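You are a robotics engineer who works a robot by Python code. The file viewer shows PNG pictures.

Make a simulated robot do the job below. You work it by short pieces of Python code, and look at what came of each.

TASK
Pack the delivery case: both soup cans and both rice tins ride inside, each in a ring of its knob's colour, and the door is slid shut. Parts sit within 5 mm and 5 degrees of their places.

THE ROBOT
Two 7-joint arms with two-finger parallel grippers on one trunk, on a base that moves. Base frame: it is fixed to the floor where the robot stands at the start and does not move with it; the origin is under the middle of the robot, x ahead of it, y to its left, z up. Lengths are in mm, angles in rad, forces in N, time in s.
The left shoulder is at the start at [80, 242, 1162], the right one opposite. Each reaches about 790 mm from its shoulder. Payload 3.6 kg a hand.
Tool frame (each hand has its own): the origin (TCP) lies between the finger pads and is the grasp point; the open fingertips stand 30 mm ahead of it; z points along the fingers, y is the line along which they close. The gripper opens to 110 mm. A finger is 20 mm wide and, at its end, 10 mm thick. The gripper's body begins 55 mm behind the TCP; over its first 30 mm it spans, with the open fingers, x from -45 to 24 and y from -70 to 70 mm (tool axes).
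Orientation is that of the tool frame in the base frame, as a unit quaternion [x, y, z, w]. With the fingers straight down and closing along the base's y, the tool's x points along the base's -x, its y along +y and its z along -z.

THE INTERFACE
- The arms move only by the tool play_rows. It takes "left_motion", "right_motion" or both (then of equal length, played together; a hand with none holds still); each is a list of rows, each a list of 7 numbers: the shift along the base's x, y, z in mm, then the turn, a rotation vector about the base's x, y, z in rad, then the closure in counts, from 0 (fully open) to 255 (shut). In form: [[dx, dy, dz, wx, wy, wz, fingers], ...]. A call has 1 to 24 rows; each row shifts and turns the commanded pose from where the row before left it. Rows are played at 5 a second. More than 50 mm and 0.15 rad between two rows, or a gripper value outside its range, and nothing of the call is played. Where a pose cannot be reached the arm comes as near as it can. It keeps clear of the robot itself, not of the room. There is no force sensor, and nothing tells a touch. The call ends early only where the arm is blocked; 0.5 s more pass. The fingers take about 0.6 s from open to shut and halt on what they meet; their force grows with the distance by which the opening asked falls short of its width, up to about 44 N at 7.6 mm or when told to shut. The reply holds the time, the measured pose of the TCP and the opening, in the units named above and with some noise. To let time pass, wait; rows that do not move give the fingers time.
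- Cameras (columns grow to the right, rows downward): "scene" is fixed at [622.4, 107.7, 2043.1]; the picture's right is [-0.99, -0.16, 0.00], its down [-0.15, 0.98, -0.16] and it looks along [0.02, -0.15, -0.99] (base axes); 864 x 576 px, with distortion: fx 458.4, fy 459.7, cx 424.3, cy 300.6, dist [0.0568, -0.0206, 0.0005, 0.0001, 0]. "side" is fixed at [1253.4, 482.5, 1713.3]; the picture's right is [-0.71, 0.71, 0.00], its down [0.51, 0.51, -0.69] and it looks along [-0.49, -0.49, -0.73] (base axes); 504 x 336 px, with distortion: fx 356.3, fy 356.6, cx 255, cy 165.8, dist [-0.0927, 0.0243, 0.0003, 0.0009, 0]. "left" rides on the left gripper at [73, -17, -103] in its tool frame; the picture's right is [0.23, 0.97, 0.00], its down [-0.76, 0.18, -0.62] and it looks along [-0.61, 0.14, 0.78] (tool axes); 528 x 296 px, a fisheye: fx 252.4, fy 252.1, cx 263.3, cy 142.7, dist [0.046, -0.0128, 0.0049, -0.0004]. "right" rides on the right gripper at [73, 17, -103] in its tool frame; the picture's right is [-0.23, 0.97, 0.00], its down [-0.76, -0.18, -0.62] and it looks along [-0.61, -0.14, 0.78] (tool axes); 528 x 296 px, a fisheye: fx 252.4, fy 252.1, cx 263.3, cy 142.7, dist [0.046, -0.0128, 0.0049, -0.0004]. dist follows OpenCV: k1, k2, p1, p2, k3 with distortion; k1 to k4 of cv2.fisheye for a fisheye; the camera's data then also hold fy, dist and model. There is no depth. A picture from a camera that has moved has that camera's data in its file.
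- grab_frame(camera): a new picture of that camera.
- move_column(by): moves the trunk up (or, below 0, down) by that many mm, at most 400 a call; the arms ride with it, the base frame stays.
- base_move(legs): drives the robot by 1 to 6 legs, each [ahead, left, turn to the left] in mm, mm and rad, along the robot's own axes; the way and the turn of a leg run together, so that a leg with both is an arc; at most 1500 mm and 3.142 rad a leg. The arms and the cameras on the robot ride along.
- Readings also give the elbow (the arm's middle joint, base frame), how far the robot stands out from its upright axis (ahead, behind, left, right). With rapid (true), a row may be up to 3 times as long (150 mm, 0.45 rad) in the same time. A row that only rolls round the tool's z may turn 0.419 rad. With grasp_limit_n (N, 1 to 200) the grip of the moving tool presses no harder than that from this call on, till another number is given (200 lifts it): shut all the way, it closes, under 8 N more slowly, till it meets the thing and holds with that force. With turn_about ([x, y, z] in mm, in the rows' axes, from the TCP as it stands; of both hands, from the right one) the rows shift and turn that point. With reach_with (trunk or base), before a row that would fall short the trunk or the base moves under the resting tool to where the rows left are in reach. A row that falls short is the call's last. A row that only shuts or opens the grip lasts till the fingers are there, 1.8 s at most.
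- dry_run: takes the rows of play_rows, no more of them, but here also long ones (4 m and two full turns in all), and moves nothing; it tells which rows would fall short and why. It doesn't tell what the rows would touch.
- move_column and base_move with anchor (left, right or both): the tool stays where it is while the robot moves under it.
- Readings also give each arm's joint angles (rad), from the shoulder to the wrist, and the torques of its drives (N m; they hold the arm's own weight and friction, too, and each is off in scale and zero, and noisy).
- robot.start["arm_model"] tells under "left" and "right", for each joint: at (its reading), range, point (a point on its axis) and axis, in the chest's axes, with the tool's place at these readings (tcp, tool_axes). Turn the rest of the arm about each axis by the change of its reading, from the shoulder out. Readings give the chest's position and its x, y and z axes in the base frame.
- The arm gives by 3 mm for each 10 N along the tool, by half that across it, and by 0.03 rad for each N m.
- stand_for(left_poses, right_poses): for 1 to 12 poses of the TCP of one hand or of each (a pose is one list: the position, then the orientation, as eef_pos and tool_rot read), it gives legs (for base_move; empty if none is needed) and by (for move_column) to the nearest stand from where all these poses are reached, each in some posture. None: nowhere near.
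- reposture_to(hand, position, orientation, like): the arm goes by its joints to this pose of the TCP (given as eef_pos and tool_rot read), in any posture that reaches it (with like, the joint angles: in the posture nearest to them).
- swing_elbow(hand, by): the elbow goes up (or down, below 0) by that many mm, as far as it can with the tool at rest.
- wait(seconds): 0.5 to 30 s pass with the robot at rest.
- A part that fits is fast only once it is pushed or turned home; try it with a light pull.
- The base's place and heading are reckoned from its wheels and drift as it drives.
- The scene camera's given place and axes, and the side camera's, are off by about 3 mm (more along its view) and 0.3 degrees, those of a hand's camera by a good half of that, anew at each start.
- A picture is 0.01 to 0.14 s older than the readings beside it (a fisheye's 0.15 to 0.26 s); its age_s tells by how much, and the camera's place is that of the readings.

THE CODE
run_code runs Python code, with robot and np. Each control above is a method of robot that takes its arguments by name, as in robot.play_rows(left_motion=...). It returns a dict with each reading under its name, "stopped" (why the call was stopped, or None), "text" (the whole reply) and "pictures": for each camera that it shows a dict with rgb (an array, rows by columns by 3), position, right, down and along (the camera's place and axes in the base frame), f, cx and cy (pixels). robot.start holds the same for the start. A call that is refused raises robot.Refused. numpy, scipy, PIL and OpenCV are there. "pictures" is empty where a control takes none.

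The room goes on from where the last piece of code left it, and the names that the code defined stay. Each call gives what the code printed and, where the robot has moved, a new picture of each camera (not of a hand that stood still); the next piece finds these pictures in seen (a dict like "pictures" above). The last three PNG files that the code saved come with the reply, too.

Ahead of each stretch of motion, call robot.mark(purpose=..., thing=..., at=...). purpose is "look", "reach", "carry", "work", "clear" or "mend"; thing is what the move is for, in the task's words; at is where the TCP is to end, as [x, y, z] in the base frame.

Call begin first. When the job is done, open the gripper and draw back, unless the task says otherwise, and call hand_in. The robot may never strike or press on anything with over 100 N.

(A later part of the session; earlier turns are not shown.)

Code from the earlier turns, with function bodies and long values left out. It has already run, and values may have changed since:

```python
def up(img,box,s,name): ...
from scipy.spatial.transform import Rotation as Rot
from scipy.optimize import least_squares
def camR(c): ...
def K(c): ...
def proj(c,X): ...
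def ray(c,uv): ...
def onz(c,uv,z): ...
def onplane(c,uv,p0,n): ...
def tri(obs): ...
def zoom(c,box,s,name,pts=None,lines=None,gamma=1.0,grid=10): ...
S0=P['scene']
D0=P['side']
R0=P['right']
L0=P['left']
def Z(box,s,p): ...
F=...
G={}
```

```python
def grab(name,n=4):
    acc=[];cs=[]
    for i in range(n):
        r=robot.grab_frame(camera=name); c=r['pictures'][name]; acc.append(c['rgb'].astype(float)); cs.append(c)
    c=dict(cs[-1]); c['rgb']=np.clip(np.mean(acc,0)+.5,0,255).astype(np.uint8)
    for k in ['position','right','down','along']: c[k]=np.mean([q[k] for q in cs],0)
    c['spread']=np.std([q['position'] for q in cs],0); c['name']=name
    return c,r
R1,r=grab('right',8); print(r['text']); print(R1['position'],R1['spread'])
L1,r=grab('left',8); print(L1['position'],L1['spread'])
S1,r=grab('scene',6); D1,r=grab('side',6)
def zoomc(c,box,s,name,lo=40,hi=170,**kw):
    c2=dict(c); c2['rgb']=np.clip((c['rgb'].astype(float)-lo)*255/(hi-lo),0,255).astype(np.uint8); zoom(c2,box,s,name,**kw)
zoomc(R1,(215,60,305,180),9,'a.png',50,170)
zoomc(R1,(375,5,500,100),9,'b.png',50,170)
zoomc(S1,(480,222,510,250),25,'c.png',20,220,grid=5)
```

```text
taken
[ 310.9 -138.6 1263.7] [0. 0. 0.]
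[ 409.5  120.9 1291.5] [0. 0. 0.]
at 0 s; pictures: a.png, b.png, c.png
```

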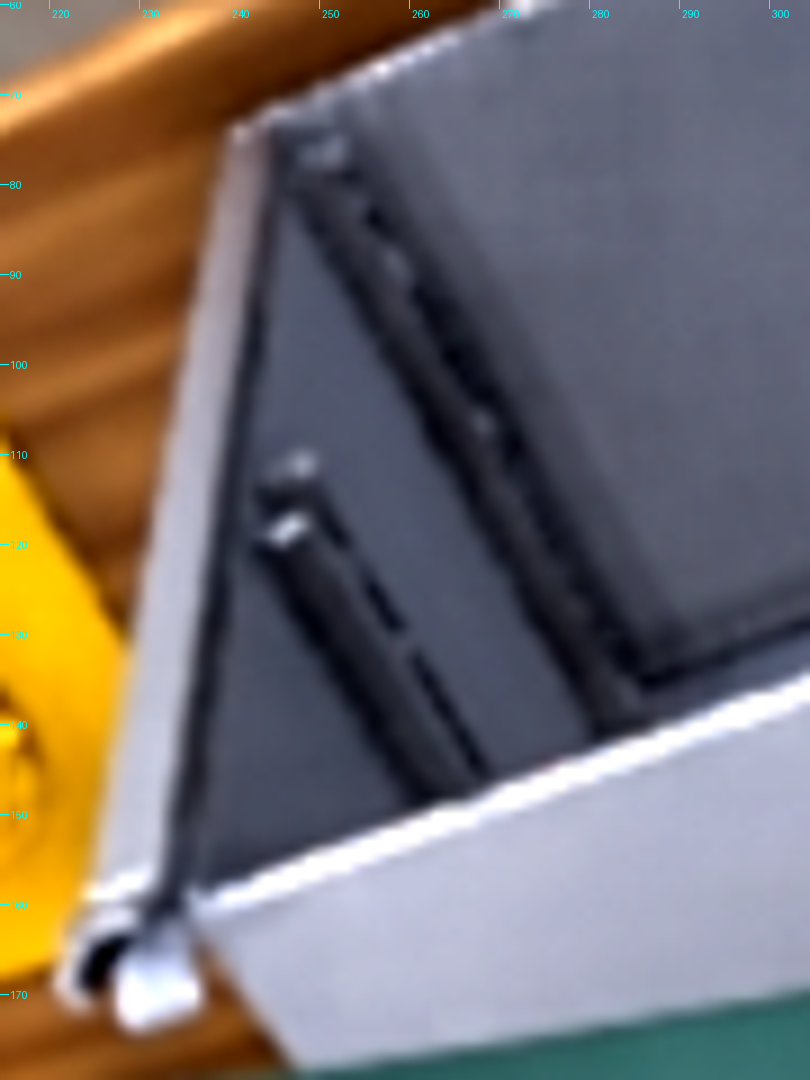

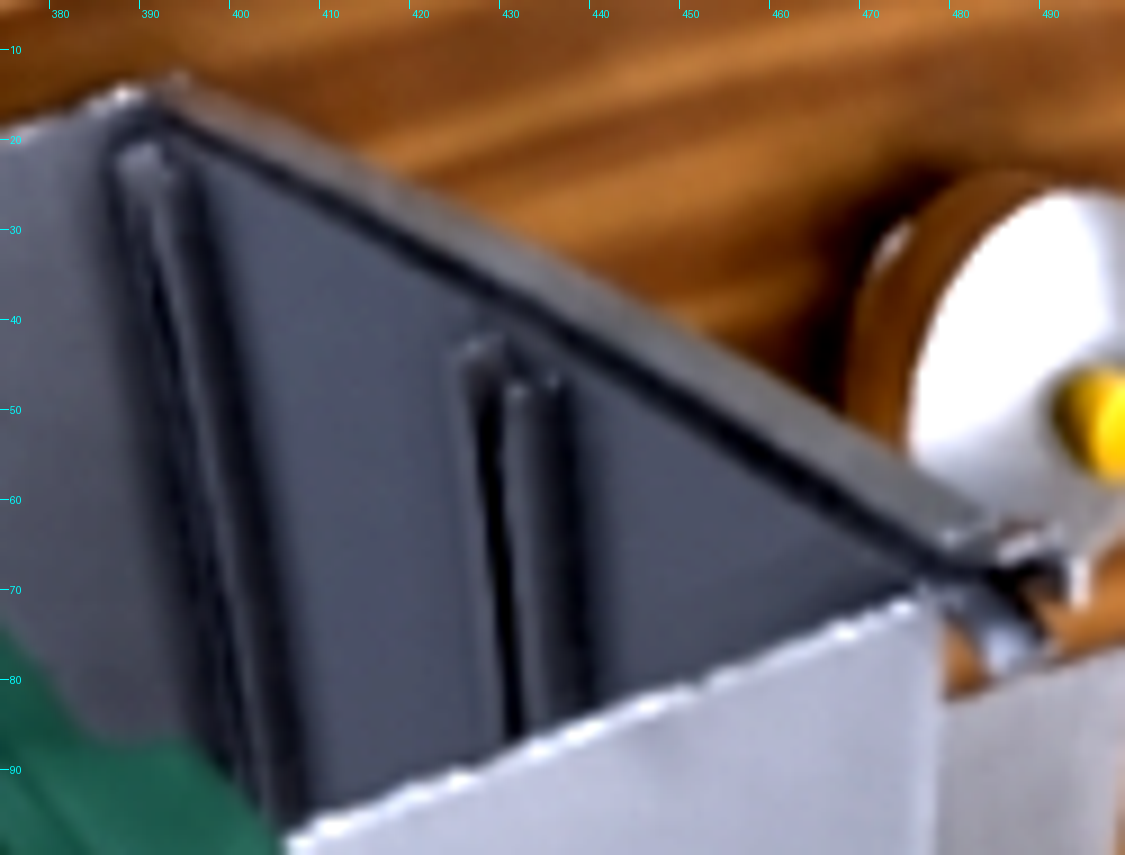

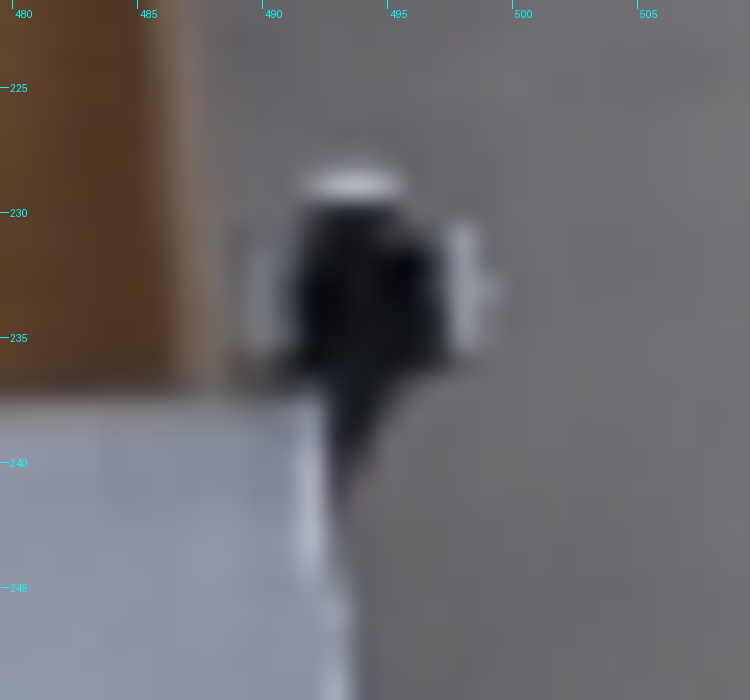

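```python
from scipy.ndimage import map_coordinates, gaussian_filter1d
def adj(c,d):
    # d: 3 shift (camera axes, mm), 3 turn (camera axes, rad)
    R=camR(c); c2=dict(c); c2['position']=c['position']+R.T@d[:3]
    R2=(R.T@Rot.from_rotvec(d[3:]).as_matrix()).T
    c2['right'],c2['down'],c2['along']=R2; return c2
def edgepts(c,A,B,n=20,t0=.08,t1=.92,w=3.0,minG=4,mask=None):
    out=[]; img=c['rgb'].astype(float); H,W=img.shape[:2]
    A=np.array(A,float);B=np.array(B,float)
    for t in np.linspace(t0,t1,n):
        X=A+(B-A)*t; p,q=proj(c,[X,X+(B-A)*0.002]); tv=(q-p)/np.linalg.norm(q-p); nv=np.array([-tv[1],tv[0]])
        if not(3<p[0]<W-4 and 3<p[1]<H-4): continue
        if mask is not None and not mask(p): continue
        s=np.arange(-w-1.5,w+1.51,.1)
        prof=0
        for o in(-1.5,-.5,.5,1.5):
            pp=p+np.outer(s,nv)+o*tv
            prof=prof+np.stack([map_coordinates(img[...,k],[pp[:,1],pp[:,0]],order=1,mode='nearest') for k in range(3)],1)/4
        g=np.linalg.norm(gaussian_filter1d(prof,6,axis=0,order=1),axis=1)*10
        m=np.abs(s)<=w; i=np.argmax(np.where(m,g,0))
        if g[i]<minG or abs(s[i])>w-.15: continue
        out.append((t,p+s[i]*nv))
    return out
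def edgeres(c,A,B,pts):
    if not pts: return np.zeros(0)
    A=np.array(A,float);B=np.array(B,float)
    t=np.array([q[0] for q in pts]); uv=np.array([q[1] for q in pts])
    X=A+np.outer(t,B-A); p=proj(c,X); q=proj(c,X+(B-A)*.002); tv=q-p; tv/=np.linalg.norm(tv,axis=1)[:,None]
    return ((uv-p)*np.c_[-tv[:,1],tv[:,0]]).sum(1)
def Rz(a): return Rot.from_rotvec([0,0,a]).as_matrix()
def rect(x,y,yaw,a,b,z):  # nr, nl, fl, fr
    return np.array([[-a/2,-b/2,0],[-a/2,b/2,0],[a/2,b/2,0],[a/2,-b/2,0]])@Rz(yaw).T+[x,y,z]
names=['zt','cx','cy','cyaw','ca','cb','cz','rx','ry','ryaw','ta','tb','yx','yy','yyaw','dx','dy','dyaw','da','db']
v0=dict(zip(names,[770,571,-41,.232,191,327,1029,906.5,-14,.232,178,319,684,-454,.16,781,325,.157,271,340]))
cams0={'scene':S1,'side':D1,'right':R1,'left':L1}
def model(v):
    return {'case':rect(v['cx'],v['cy'],v['cyaw'],v['ca'],v['cb'],v['cz']),
     'red':rect(v['rx'],v['ry'],v['ryaw'],v['ta'],v['tb'],v['zt']+1),
     'yel':rect(v['yx'],v['yy'],v['yyaw'],v['ta'],v['tb'],v['zt']+1),
     'door':rect(v['dx'],v['dy'],v['dyaw'],v['da'],v['db'],v['zt'])}
M=model(v0)
LL=[np.vstack([m,m[:1]]) for m in M.values()]
zoom(S1,(280,110,520,530),2.5,'a.png',lines=LL,grid=20)
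zoom(R1,(100,0,528,200),3,'b.png',lines=LL,grid=20)
zoom(L1,(0,0,428,200),3,'c.png',lines=LL,grid=20)
```

```text
at 0 s; pictures: a.png, b.png, c.png
```

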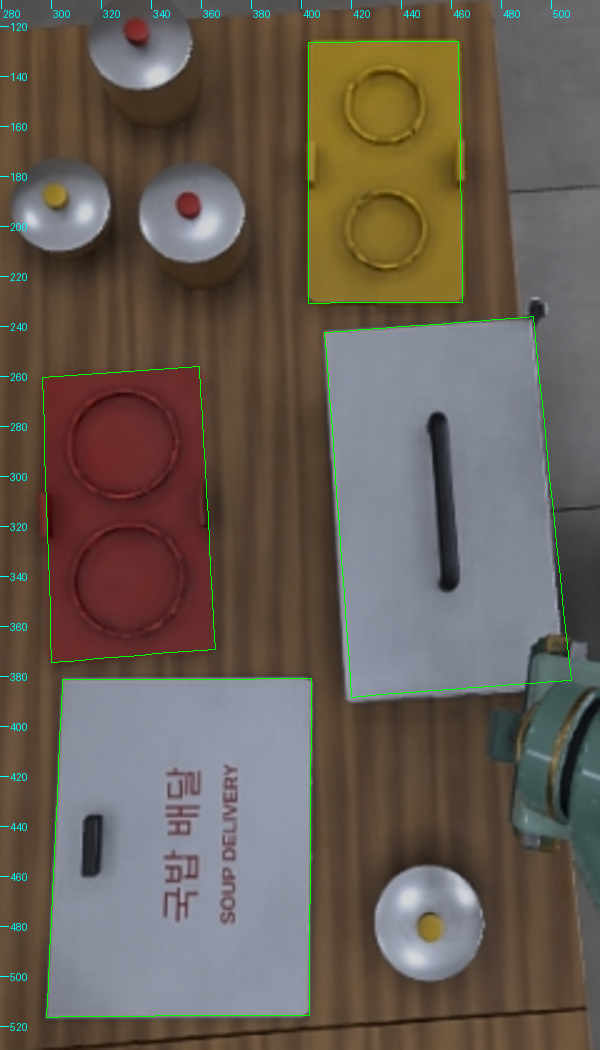

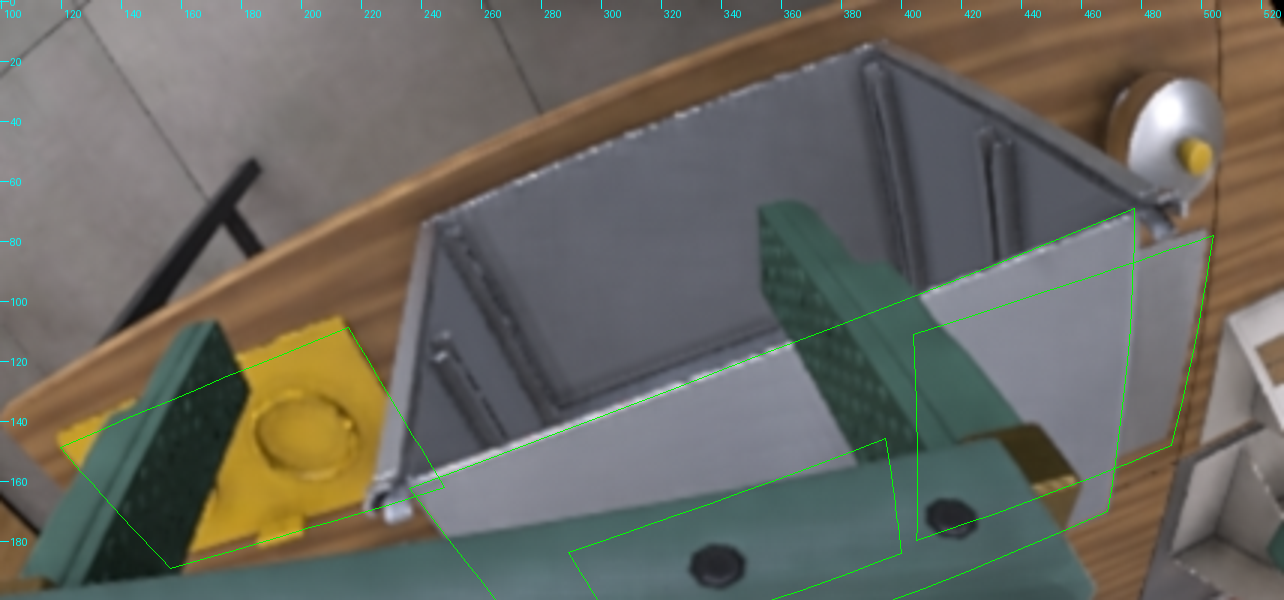

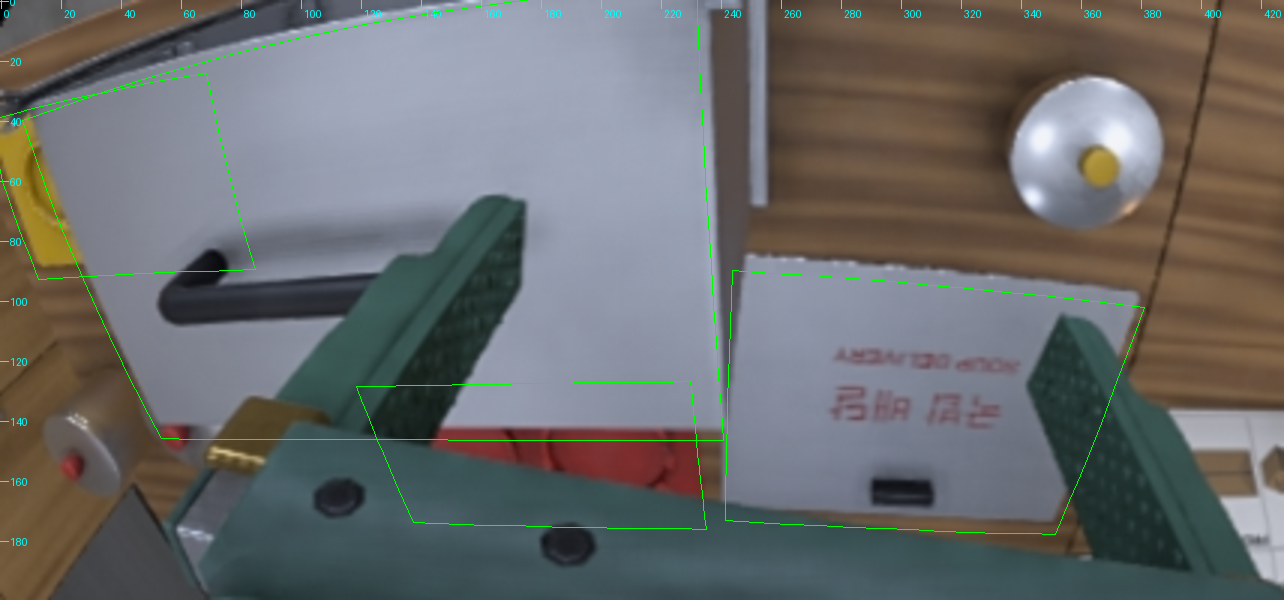

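```python
cn=['scene','side','right','left']
sig={'scene':[3,3,5,.005,.005,.005],'side':[3,3,5,.005,.005,.005],'right':[1.7,1.7,2.5,.003,.003,.003],'left':[1.7,1.7,2.5,.003,.003,.003]}
idn={id(S0):'scene',id(D0):'side',id(R0):'right',id(L0):'left'}
corner={'caseBR':('case',3),'caseBL':('case',2),'caseFR':('case',0),'caseFL':('case',1),'red_nr':('red',0),'red_nl':('red',1),'red_fl':('red',2),'red_fr':('red',3),
'door_nr':('door',0),'door_nl':('door',1),'door_fl':('door',2),'door_fr':('door',3),'yel_nr':('yel',0),'yel_nl':('yel',1),'yel_fl':('yel',2),'yel_fr':('yel',3)}
F['yknobB'][0]=(S0,(451.7,480.6))
knobs=['redknobA','redknobB','yknobA','yknobB']
def unpack(x):
    v=dict(zip(names,x[:len(names)])); o=len(names)
    d={n:x[o+6*i:o+6*i+6] for i,n in enumerate(cn)}; o+=24
    kn={n:x[o+3*i:o+3*i+3] for i,n in enumerate(knobs)}
    return v,d,kn
def res1(x,E=None):
    v,d,kn=unpack(x); M=model(v); C={n:adj(cams0[n],d[n]) for n in cn}; r=[]
    for k,o in F.items():
        X=kn[k] if k in kn else M[corner[k][0]][corner[k][1]]
        for c,uv in o: r+=list((proj(C[idn[id(c)]],X)[0]-uv)/(.4 if k in kn else (.6 if E is None else 2)))
    r+=[(kn['yknobA'][2]-kn['yknobB'][2])/.5,(kn['redknobA'][2]-kn['redknobB'][2])/.5]
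    for n in cn: r+=list(d[n]/sig[n])
    if E:
        for (n,ob,i),pts in E.items():
            if pts: r+=list(edgeres(C[n],M[ob][i],M[ob][(i+1)%4],pts)/(.25*np.sqrt(len(pts))))
    return np.array(r)
x0=np.r_[[v0[n] for n in names],np.zeros(24),np.concatenate([G[k] for k in knobs])]
s=least_squares(res1,x0,x_scale='jac',loss='soft_l1'); v,d,kn=unpack(s.x)
print({k:round(a,3) for k,a in v.items()}); 
for n in cn: print(n,d[n][:3],np.degrees(d[n][3:]))
print(kn, s.cost)
M=model(v); C={n:adj(cams0[n],d[n]) for n in cn}
use=[('scene',o,i,.08,.92) for o in M for i in range(4) if not(o=='case' and i in(0,1))]+[('scene','case',0,.05,.75),('scene','case',1,.25,.95)]
use+=[('side','red',i,.08,.92) for i in range(4)]+[('side','yel',0,.05,.8),('side','yel',1,.3,.92),('side','yel',2,.05,.92),('side','yel',3,.05,.92),('side','case',2,.05,.92),('side','case',1,.05,.92),('side','case',3,.05,.6),('side','case',0,.3,.9),('side','door',0,.05,.95),('side','door',3,.05,.95),('side','door',1,.05,.5),('side','door',2,.5,.95)]
use+=[('right','case',0,.05,.4),('right','case',1,.05,.8),('right','case',3,.85,.98),('right','yel',0,.75,.95),('right','yel',1,.05,.3),('right','door',1,.05,.9)]
use+=[('left','case',1,.1,.95),('left','case',2,.05,.25),('left','case',3,.1,.9),('left','door',0,.1,.95),('left','door',2,.05,.8),('left','door',1,.03,.2),('left','case',0,.2,.6)]
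E={}
for n,o,i,a,b in use: E[(n,o,i)]=edgepts(C[n],M[o][i],M[o][(i+1)%4],t0=a,t1=b,n=14,w=2.5)
s=least_squares(res1,s.x,x_scale='jac',loss='soft_l1',args=(E,)); v,d,kn=unpack(s.x)
print({k:round(float(a),3) for k,a in v.items()}); 
for n in cn: print(n,d[n][:3],np.degrees(d[n][3:]))
print(kn, s.cost)
M=model(v); C={n:adj(cams0[n],d[n]) for n in cn}
for (n,ob,i),pts in E.items():
    r=edgeres(C[n],M[ob][i],M[ob][(i+1)%4],pts); print(n,ob,i,len(r),round(np.median(r),2) if len(r) else None,end=' | ')
cov=np.linalg.inv(s.jac.T@s.jac); print(dict(zip(names,np.round(np.sqrt(np.diag(cov))[:len(names)],3))))
LL=[np.vstack([m,m[:1]]) for m in M.values()]
zoom(C['right'],(100,0,528,200),3,'b.png',lines=LL,grid=20)
zoom(C['left'],(0,0,428,200),3,'c.png',lines=LL,grid=20)
```

```text
{'zt': np.float64(757.23), 'cx': np.float64(570.009), 'cy': np.float64(-40.898), 'cyaw': np.float64(0.219), 'ca': np.float64(188.187), 'cb': np.float64(330.677), 'cz': np.float64(1024.989), 'rx': np.float64(904.17), 'ry': np.float64(-17.39), 'ryaw': np.float64(0.228), 'ta': np.float64(180.871), 'tb': np.float64(322.643), 'yx': np.float64(679.321), 'yy': np.float64(-463.249), 'yyaw': np.float64(0.16), 'dx': np.float64(776.523), 'dy': np.float64(323.726), 'dyaw': np.float64(0.155), 'da': np.float64(273.792), 'db': np.float64(344.38)}
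scene [ 1.15 -1.68  2.29] [ 0.01  0.17 -0.07]
side [ 0.23  0.43 -1.08] [-0.18  0.05  0.02]
right [ 0.03 -1.26  0.62] [-0.04 -0.09 -0.07]
left [ 0.01  1.88 -0.65] [-0.06  0.02 -0.02]
{'redknobA': array([ 964.7 , -523.29,  877.79]), 'redknobB': array([ 874.95, -338.37,  877.79]), 'yknobA': array([1030.82, -342.15,  832.84]), 'yknobB': array([509.42, 352.45, 832.81])} 8.652568496077198
{'zt': 759.439, 'cx': 568.908, 'cy': -40.613, 'cyaw': 0.219, 'ca': 190.817, 'cb': 331.237, 'cz': 1026.51, 'rx': 902.421, 'ry': -17.345, 'ryaw': 0.227, 'ta': 180.946, 'tb': 321.611, 'yx': 677.656, 'yy': -462.316, 'yyaw': 0.161, 'dx': 776.061, 'dy': 323.626, 'dyaw': 0.155, 'da': 272.064, 'db': 344.479}
scene [-0.16 -2.45  2.63] [-0.04  0.28 -0.03]
side [-0.68 -0.06  0.71] [-0.15  0.14  0.01]
right [-0.09 -1.93  0.93] [-0.09  0.03 -0.02]
left [ 0.66  2.16 -1.61] [-0.13  0.03 -0.11]
{'redknobA': array([ 962.78, -522.55,  878.44]), 'redknobB': array([ 873.36, -337.97,  878.44]), 'yknobA': array([1028.76, -341.31,  834.4 ]), 'yknobB': array([508.99, 352.31, 834.41])} 32.4649001041351
scene case 2 14 -0.05 | scene case 3 14 -0.09 | scene red 0 14 0.04 | scene red 1 14 -0.05 | scene red 2 13 0.02 | scene red 3 14 0.08 | scene yel 0 14 0.0 | scene yel 1 14 -0.3 | scene yel 2 14 -0.21 | scene yel 3 14 -0.04 | scene door 0 14 -0.08 | scene door 1 14 0.05 | scene door 2 14 -0.02 | scene door 3 14 -0.17 | scene case 0 14 -0.17 | scene case 1 14 -0.18 | side red 0 11 0.24 | side red 1 14 0.28 | side red 2 13 0.65 | side red 3 14 0.03 | side yel 0 11 -0.05 | side yel 1 14 0.21 | side yel 2 14 0.2 | side yel 3 14 -0.11 | side case 2 14 -0.05 | side case 1 14 0.07 | side case 3 14 0.08 | side case 0 14 0.08 | side door 0 14 0.02 | side door 3 14 0.18 | side door 1 14 -0.11 | side door 2 14 -0.01 | right case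 0 14 0.07 | right case 1 14 0.02 | right case 3 14 -0.17 | right yel 0 14 -0.09 | right yel 1 14 0.06 | right door 1 14 0.08 | left case 1 14 0.05 | left case 2 14 0.02 | left case 3 14 0.0 | left door 0 14 0.1 | left door 2 11 0.12 | left door 1 14 0.02 | left case 0 14 -0.03 | {'zt': np.float64(3.483), 'cx': np.float64(1.9), 'cy': np.float64(1.378), 'cyaw': np.float64(0.003), 'ca': np.float64(0.861), 'cb': np.float64(1.356), 'cz': np.float64(2.432), 'rx': np.float64(2.671), 'ry': np.float64(1.8), 'ryaw': np.float64(0.005), 'ta': np.float64(0.954), 'tb': np.float64(1.489), 'yx': np.float64(2.57), 'yy': np.float64(2.786), 'yyaw': np.float64(0.005), 'dx': np.float64(2.359), 'dy': np.float64(2.023), 'dyaw': np.float64(0.003), 'da': np.float64(1.233), 'db': np.float64(1.564)}
at 0 s; pictures: b.png, c.png
```

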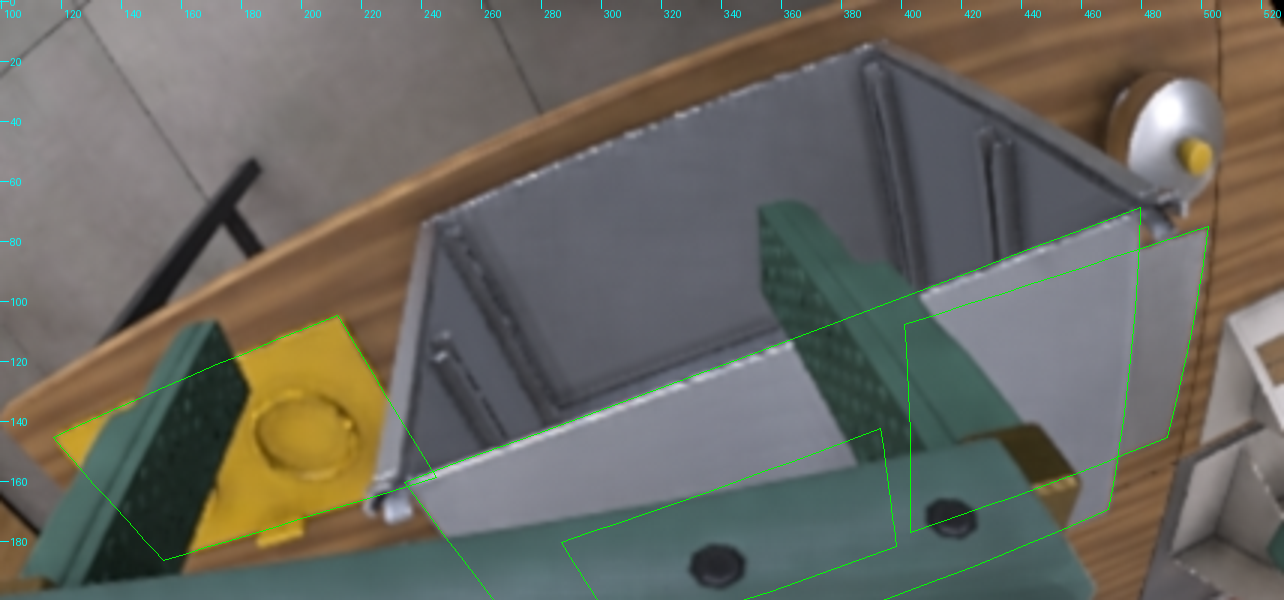

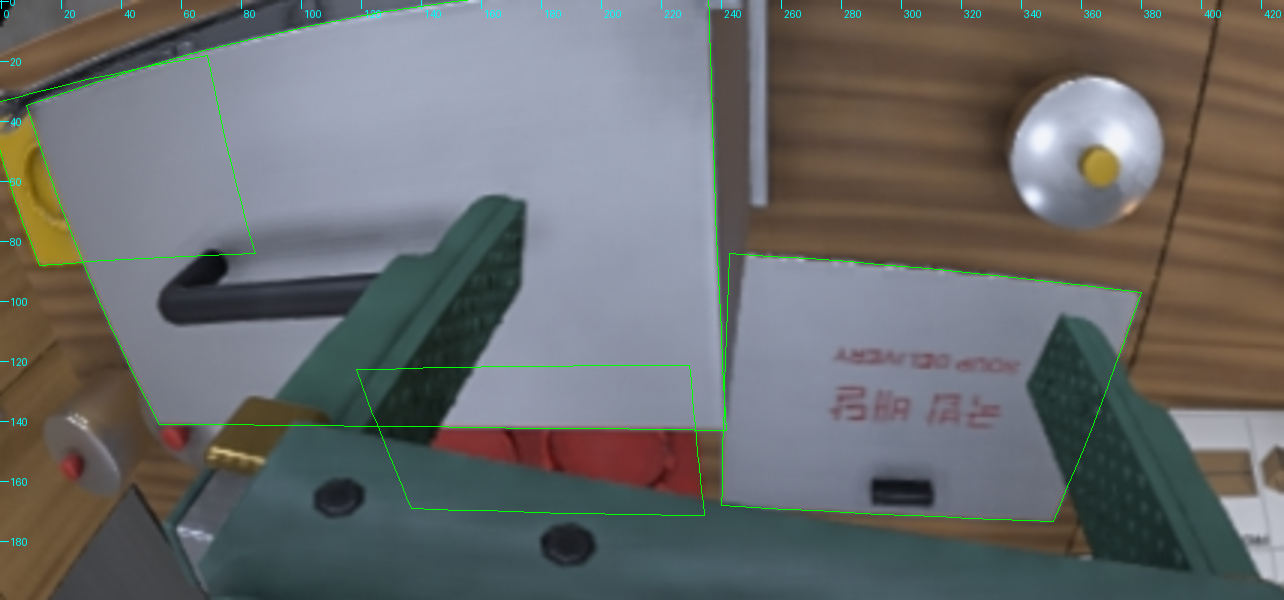

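```python
cyaw=v['cyaw']; cU=Rz(cyaw)[:,0]; cW=Rz(cyaw)[:,1]; cO=np.array([v['cx'],v['cy'],0])-cU*v['ca']/2
def cw(u,w,z): return cO+u*cU+w*cW+np.array([0,0,z])
def wc(X): X=np.array(X)-cO; return np.array([X@cU,X@cW,X[2]])
print('front centre',cO)
cR=C['right']
for nm,box,p,w in [('R upper rail lo tip',(215,60),(303,465),-158),('R upper rail hi tip',(215,60),(288,530),-158),('R lower tip',(215,60),(322,152),-158),
    ('R slot dash a',(215,60),(335,510),-155),('R slot dash b',(215,60),(480,765),-155),('R low slot',(215,60),(375,215),-155),('R low slot',(215,60),(530,470),-155),
    ('L up lo tip',(375,5),(485,348),158),('L up hi tip',(375,5),(518,390),158),('L slot',(375,5),(490,450),155),('L slot',(375,5),(515,720),155),('L lower tip',(375,5),(143,160),158),('L low slot',(375,5),(158,290),155),('L low slot',(375,5),(215,620),155)]:
    print(nm,wc(onplane(cR,Z(box,9,p),cw(0,w,0),cW)))
for nm,box,p in [('floor R',(215,60),(238,130)),('floor mid',(215,60),(470,35)),('floor L',(375,5),(122,93)),('L outer',(375,5),(185,75)),('back corner',(215,60),(648,685))]:
    print(nm,wc(onz(cR,Z(box,9,p),761)))
print('table edge',[wc(onz(C['scene'],p,757)) for p in [(477.5,112),(487,235),(513,515)]])
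print('funnel',[wc(onz(C['scene'],Z((480,222),25,p),1046)) for p in [(355,183),(462,290),(262,290),(345,290)]])
print(wc(tri([(C['scene'],Z((480,222),25,(262,290))),(cR,Z((215,60),9,(160,1020)))])[0]), wc(tri([(C['scene'],Z((480,222),25,(355,183))),(cR,Z((215,60),9,(65,985)))])[0]))
zoom(C['scene'],(395,118,475,238),9,'a.png')
zoom(C['scene'],(288,250,375,380),8,'b.png',gamma=.7)
zoom(C['scene'],(278,100,388,230),8,'c.png',gamma=.8)
```

```text
front centre [475.79 -61.38   0.  ]
R upper rail lo tip [  10.21 -158.    898.  ]
R upper rail hi tip [   7.28 -158.    924.45]
R lower tip [   5.09 -158.    762.34]
R slot dash a [  18.05 -155.    904.69]
R slot dash b [  81.68 -155.    909.25]
R low slot [  27.   -155.    758.47]
R low slot [ 119.08 -155.    741.73]
L up lo tip [  5.36 158.   911.23]
L up hi tip [  9.9  158.   921.16]
L slot [ 23.67 155.   913.54]
L slot [ 81.67 155.   912.79]
L lower tip [  6.72 158.   766.27]
L low slot [ 39.33 155.   764.21]
L low slot [133.82 155.   757.69]
floor R [  -8.3  -173.54  761.  ]
floor mid [  -6.03 -114.05  761.  ]
floor L [ -8.34 159.03 761.  ]
L outer [ -7.62 175.55 761.  ]
back corner [ 185.47 -149.83  761.  ]
table edge [array([ -35.52, -632.57,  757.  ]), array([ -32.99, -251.65,  757.  ]), array([-34.49, 506.82, 757.  ])]
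funnel [array([  -1.27, -178.98, 1046.  ]), array([ -10.  , -168.47, 1046.  ]), array([   7.9 , -169.63, 1046.  ]), array([   0.47, -169.15, 1046.  ])]
[   6.95 -171.26 1040.44] [  -2.68 -181.34 1038.06]
at 0 s; pictures: a.png, b.png, c.png
```

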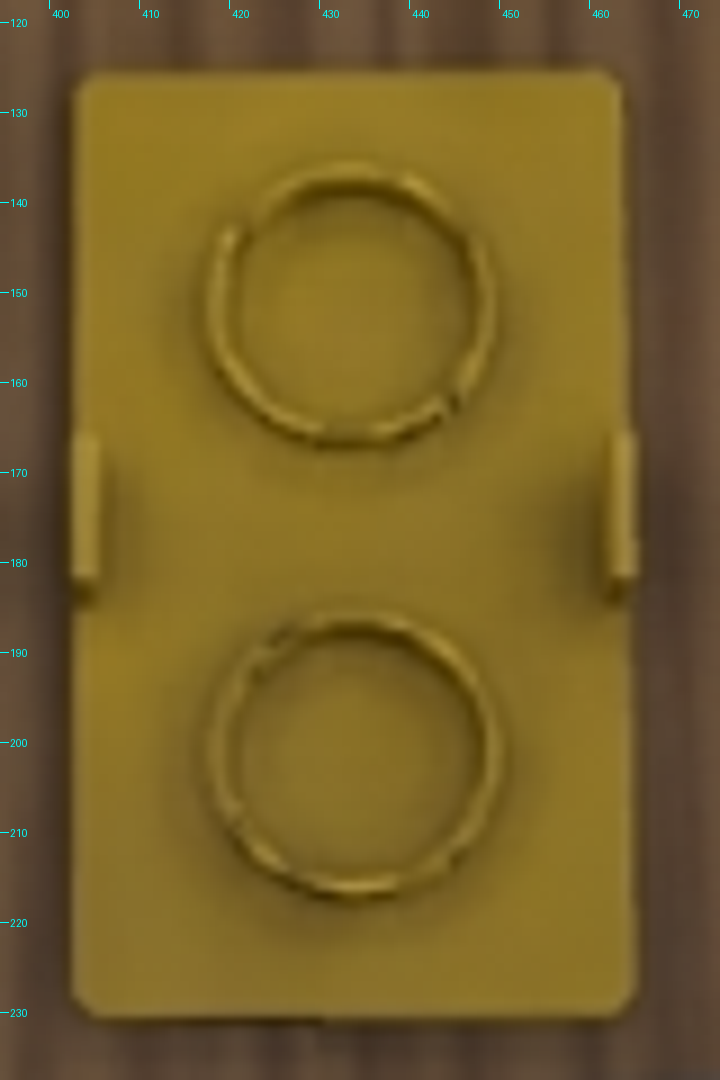

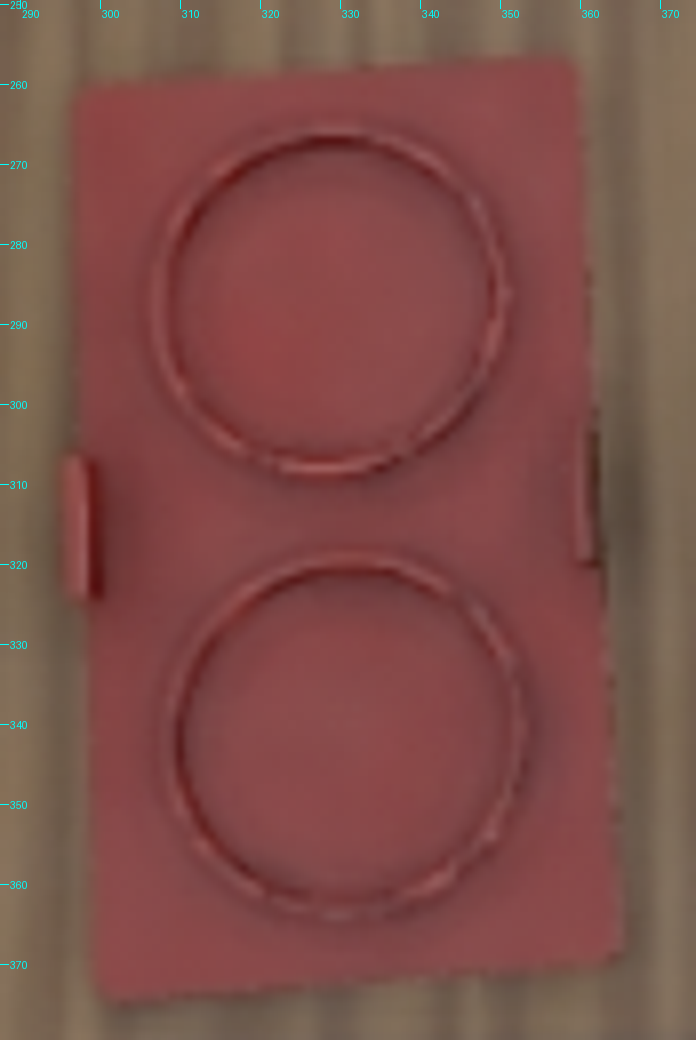

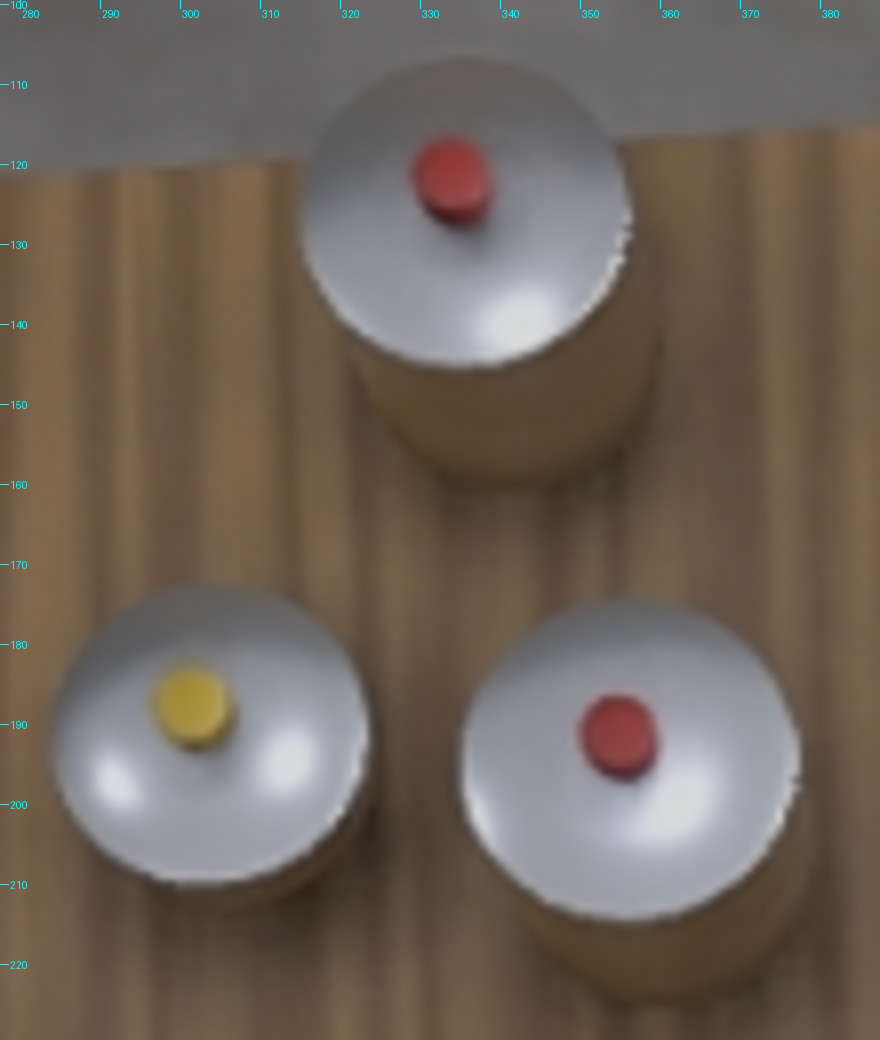

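```python
cS=C['scene'];cD=C['side'];cL=C['left']
def loc(X,x,y,yaw): return Rz(yaw).T@(np.array(X)-[x,y,0])
yl=lambda X:loc(X,v['yx'],v['yy'],v['yyaw']); rl=lambda X:loc(X,v['rx'],v['ry'],v['ryaw']); dl=lambda X:loc(X,v['dx'],v['dy'],v['dyaw'])
print('yel rings',[yl(onz(cS,Z((395,118),9,p),766)) for p in [(218,305),(487,305),(352,172),(350,437),(218,755),(492,755),(355,618),(355,887)]])
print('red rings',[rl(onz(cS,Z((288,250),8,p),766)) for p in [(157,300),(504,295),(330,130),(325,468),(170,735),(520,730),(350,560),(345,912)]])
# tabs top corners
print('yel tab far', yl(tri([(cS,Z((395,118),9,(85,432))),(cD,Z((88,100),7.5,(612,299)))])[0]), yl(tri([(cS,Z((395,118),9,(85,578))),(cD,Z((88,100),7.5,(682,336)))])[0]))
print('yel tab near', yl(tri([(cS,Z((395,118),9,(624,432))),(cD,Z((88,100),7.5,(836,126)))])[0]), yl(tri([(cS,Z((395,118),9,(625,576))),(cD,Z((88,100),7.5,(903,155)))])[0]))
print('red tab far', rl(tri([(cS,Z((288,250),8,(76,455))),(cD,Z((155,185),8,(338,513)))])[0]), rl(tri([(cS,Z((288,250),8,(78,600))),(cD,Z((155,185),8,(447,572)))])[0]))
print('yel tab thick',[yl(onz(cS,Z((395,118),9,p),782)) for p in [(72,500),(99,500),(612,500),(638,500)]])
# lids
def fitcirc(obs,xy,z0,r0):
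    def f(p):
        return np.concatenate([[np.linalg.norm(onz(c,uv,p[0])[:2]-xy)-p[1] for uv in U] for c,U in obs])
    s=least_squares(f,[z0,r0]); return s.x,np.abs(s.fun).max()
b=(278,100);b2=(88,100)
print('redB lid',fitcirc([(cS,[Z(b,8,p) for p in [(461,765),(800,760),(630,921),(632,597)]]),(cD,[Z(b2,7.5,p) for p in [(437,450),(690,420),(535,527),(640,497)]])],kn['redknobB'][:2],850,55))
print('yelA lid',fitcirc([(cS,[Z(b,8,p) for p in [(52,735),(370,730),(205,885),(212,584)]]),(cD,[Z(b2,7.5,p) for p in [(162,700),(415,665),(265,782),(370,750)]])],kn['yknobA'][:2],800,55))
print('yelB lid',fitcirc([(cL,[Z((210,0),5.5,p) for p in [(697,285),(977,265),(840,140),(825,421)]]),(cD,[Z((250,195),6.5,p) for p in [(826,150),(1064,190),(935,75),(960,267)]])],kn['yknobB'][:2],800,55))
print('knob dia',np.linalg.norm(onz(cS,Z(b,8,(580,733)),878)-onz(cS,Z(b,8,(657,733)),878)),np.linalg.norm(onz(cL,Z((210,0),5.5,(832,308)),834)-onz(cL,Z((210,0),5.5,(898,308)),834)))
print('door handle',[dl(tri([(cS,Z((300,425),20,p)),(cD,Z((300,288),25,q))])[0]) for p,q in [((325,258),(230,250)),((305,712),(705,560))]])
circ=lambda c,r,z:[[c[0]+r*np.cos(a),c[1]+r*np.sin(a),z] for a in np.linspace(0,2*np.pi,25)]
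zoom(cD,(140,140,190,195),18,'a.png',gamma=.7)
zoom(cD,(372,200,420,246),18,'b.png',gamma=.7)
zoom(cL,(280,150,320,176),22,'c.png',gamma=.6)
```

```text
yel rings [array([ 43.57, -77.23, 766.  ]), array([-44.65, -76.91, 766.  ]), array([  -0.74, -123.2 ,  766.  ]), array([  0.64, -31.7 , 766.  ]), array([ 44.15,  76.08, 766.  ]), array([-44.39,  76.44, 766.  ]), array([ -0.49,  30.  , 766.  ]), array([  0.25, 120.42, 766.  ])]
red rings [array([ 60.84, -80.19, 766.  ]), array([-60.52, -73.49, 766.  ]), array([  -1.95, -137.14,  766.  ]), array([  4.54, -16.49, 766.  ]), array([ 61.07,  72.54, 766.  ]), array([-59.06,  79.61, 766.  ]), array([ -2.88,  16.4 , 766.  ]), array([  3.38, 137.3 , 766.  ])]
yel tab far [ 85.56 -23.96 782.77] [ 85.34  25.91 783.68]
yel tab near [-87.91 -23.36 783.01] [-87.07  26.76 786.73]
red tab far [ 85.7  -23.49 782.58] [ 85.39  27.04 786.59]
yel tab thick [array([ 90.69,  -3.13, 782.  ]), array([ 82.01,  -3.12, 782.  ]), array([-83.04,  -2.48, 782.  ]), array([-91.4 ,  -2.44, 782.  ])]
redB lid (array([855.19,  57.2 ]), np.float64(1.262234537090194))
yelA lid (array([807.8 ,  55.52]), np.float64(2.22047873955173))
yelB lid (array([810.9 ,  55.78]), np.float64(0.9228198680748889))
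knob dia 25.474835027870242 25.567261570186858
door handle [array([ 94.25, -27.96, 783.4 ]), array([ 94.37,  29.48, 782.02])]
at 0 s; pictures: a.png, b.png, c.png
```

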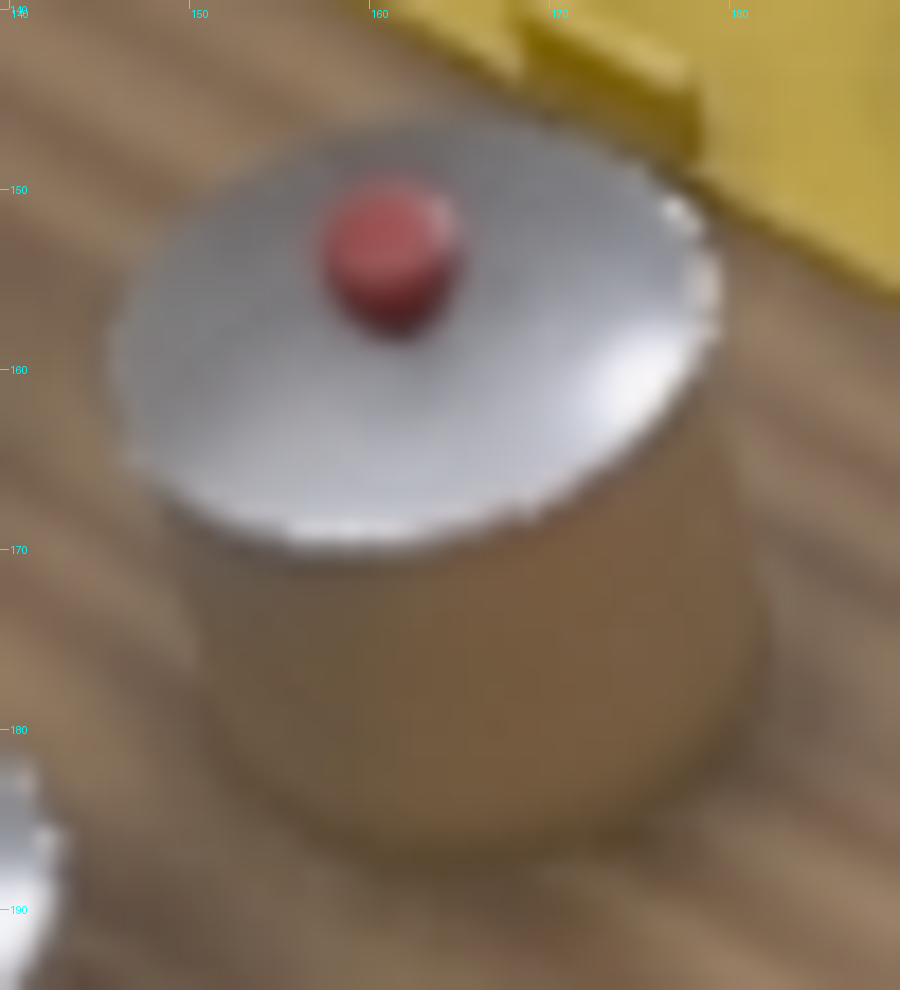

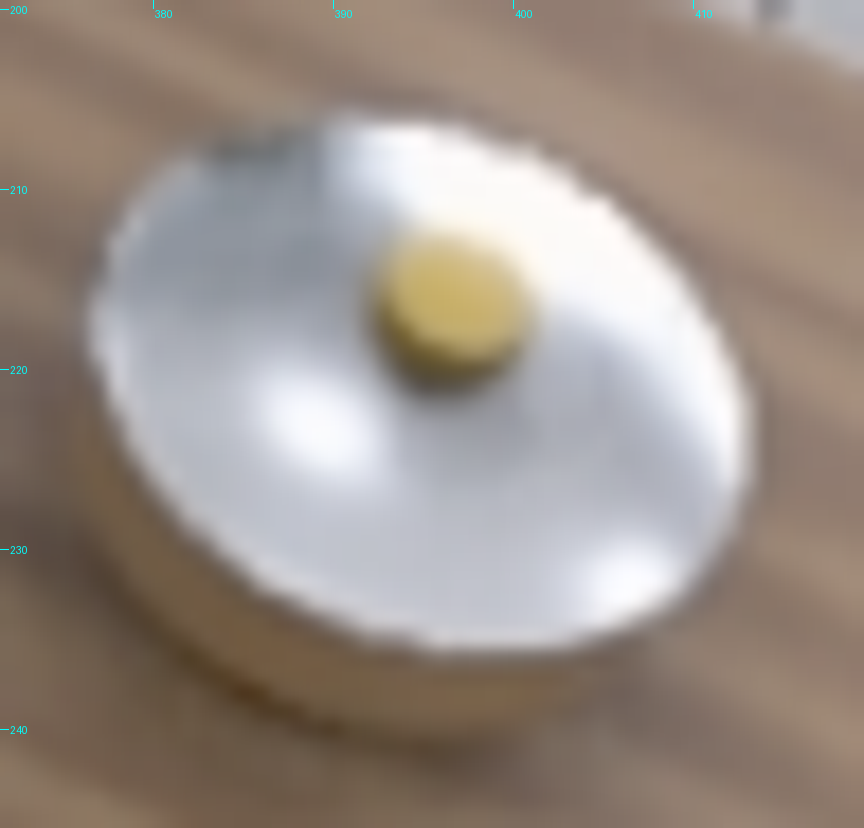

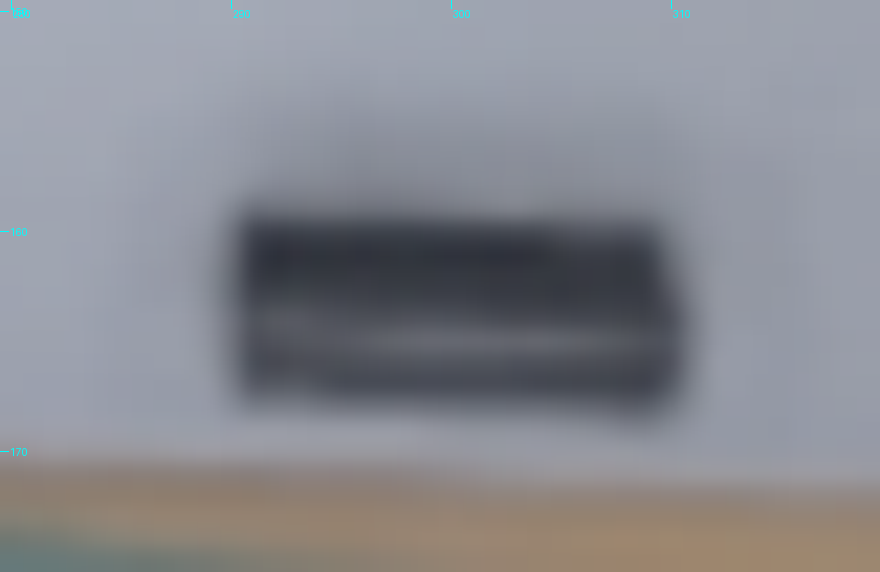

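```python
def toolR(yaw=0,tilt=0,roll=0):
    # fingers down, tilted forward by tilt, heading yaw; roll about tool z
    R0=np.array([[-1,0,0],[0,1,0],[0,0,-1.]]).T
    return Rz(yaw)@Rot.from_rotvec([0,-tilt,0]).as_matrix()@R0@Rz(roll)
def Q(R): return list(Rot.from_matrix(R).as_quat())
def pose(p,R): return [float(a) for a in p]+[float(a) for a in Q(R)]
def sf(l=None,r=None):
    kw={}
    if l: kw['left_poses']=l
    if r: kw['right_poses']=r
    o=robot.stand_for(**kw); return o['text']
rtab=np.array([v['rx'],v['ry'],0])+Rz(v['ryaw'])@[-86.5,0,795]
ytab=np.array([v['yx'],v['yy'],0])+Rz(v['yyaw'])@[-86.5,0,795]
dh=np.array([v['dx'],v['dy'],0])+Rz(v['dyaw'])@[94.3,0,795]
print(rtab,ytab,dh)
for nm,p in [('yA',kn['yknobA']),('rA',kn['redknobA']),('rB',kn['redknobB'])]:
    for t in (0,.5,.8):
        print(nm,t,sf(r=[pose(p+[0,0,10],toolR(0,t))]))
print('rtab R',sf(r=[pose(rtab,toolR(v['ryaw']+np.pi/2))]))
print('rtab L',sf(l=[pose(rtab,toolR(v['ryaw']-np.pi/2))]))
print('ytab R',sf(r=[pose(ytab,toolR(v['yyaw']+np.pi/2))]))
print('door L',sf(l=[pose(dh,toolR(v['dyaw']))]))
o=robot.dry_run(right_motion=[[400,0,-100,0,0,0,0]]); print(o)
```

```text
[818.14 -36.8  795.  ] [ 592.27 -476.18  795.  ] [869.23 338.2  795.  ]
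yA 0 legs: [[300.0, -375.0, 0.0], [0.0, 0.0, 1.047]]
by: -100.0
yA 0.5 legs: [[225.0, -150.0, 0.0], [0.0, 0.0, 0.524]]
by: -100.0
yA 0.8 legs: [[225.0, -75.0, 0.0], [0.0, 0.0, 0.524]]
by: -100.0
rA 0 legs: [[300.0, -375.0, 0.0], [0.0, 0.0, 0.524]]
by: 0.0
rA 0.5 legs: [[225.0, -225.0, 0.0], [0.0, 0.0, 0.262]]
by: -100.0
rA 0.8 legs: [[225.0, -225.0, 0.0]]
by: -100.0
rB 0 legs: [[225.0, -75.0, 0.0], [0.0, 0.0, 0.262]]
by: -100.0
rB 0.5 legs: [[150.0, -75.0, 0.0]]
by: -200.0
rB 0.8 legs: [[150.0, 0.0, 0.0]]
by: -100.0
rtab R legs: [[150.0, 0.0, 0.0], [0.0, 0.0, 0.262]]
by: -200.0
rtab L legs: [[150.0, -75.0, 0.0], [0.0, 0.0, -0.262]]
by: -200.0
ytab R legs: [[75.0, 0.0, 0.0]]
by: -100.0
door L legs: [[150.0, 75.0, 0.0], [0.0, 0.0, -0.524]]
by: -200.0
{'stopped': None, 'text': 'right hand would fall short: row 1 (row 1: joint 7 at its end (1 is at the shoulder); short by 199.0 mm and 0.0 rad; no clear posture reaches the last pose from here; it does with the base 200.0 mm ahead and 0.0 to the left; with reach_with the robot looks for a place from which the rows are in reach)', 'right hand would fall short': 'row 1 (row 1: joint 7 at its end (1 is at the shoulder); short by 199.0 mm and 0.0 rad; no clear posture reaches the last pose from here; it does with the base 200.0 mm ahead and 0.0 to the left; with reach_with the robot looks for a place from which the rows are in reach)', 'pictures': {}}
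at 0 s; pictures: scene, side
```

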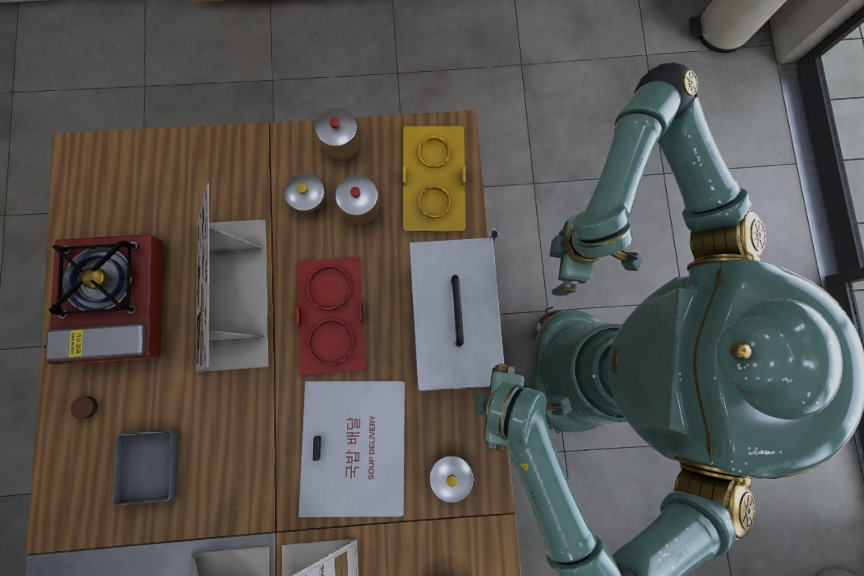

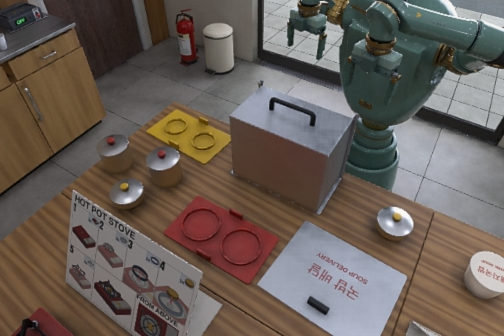

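```python
zoom(cS,(490,220,760,480),4,'a.png',gamma=.7,grid=20)
zoom(cD,(300,0,480,215),5,'b.png',gamma=.7)
print('badge',tri([(cS,(616,362)),(cD,(365.5,104))]))
print('table corner',onz(cS,(477,110),757),onz(cS,(513,514),757),onz(cS,(270,123),757), onz(cS,(53,131),757))
print('foot',onz(cR,(185,53),20),onz(cR,(135,112),20))
for z in (200,300,400): print(z,onz(cS,(535,345),z))
print('sign',tri([(cS,(208,183)),(cD,(72,190))]),tri([(cS,(196,372)),(cD,(202,271))]))
print('handle',wc(tri([(cS,(454.5,278)),(cD,(273,98))])[0]),wc(tri([(cS,(458.5,342)),(cD,(312,114))])[0]))
```

```text
badge (array([148.2 ,  -0.63, 873.89]), [array([-0.2, -0.5]), array([0.3, 0. ])])
table corner [ 581.23 -692.61  757.  ] [332.07 423.38 757.  ] [1184.04 -551.85  757.  ] [1790.67 -420.22  757.  ]
foot [ 604.39 -621.66   20.  ] [  856.98 -1079.9     20.  ]
200 [194.45 -75.7  200.  ]
300 [217.73 -65.89 300.  ]
400 [241.01 -56.08 400.  ]
sign (array([1180.62, -249.63, 1019.64]), [array([-0.5, -0.5]), array([0.6, 0.2])]) (array([1091.86,  173.48, 1053.22]), [array([-0.1, -0.1]), array([0.2, 0. ])])
handle [  96.64  -66.36 1070.6 ] [  99.06   68.76 1067.75]
at 0 s; pictures: a.png, b.png
```

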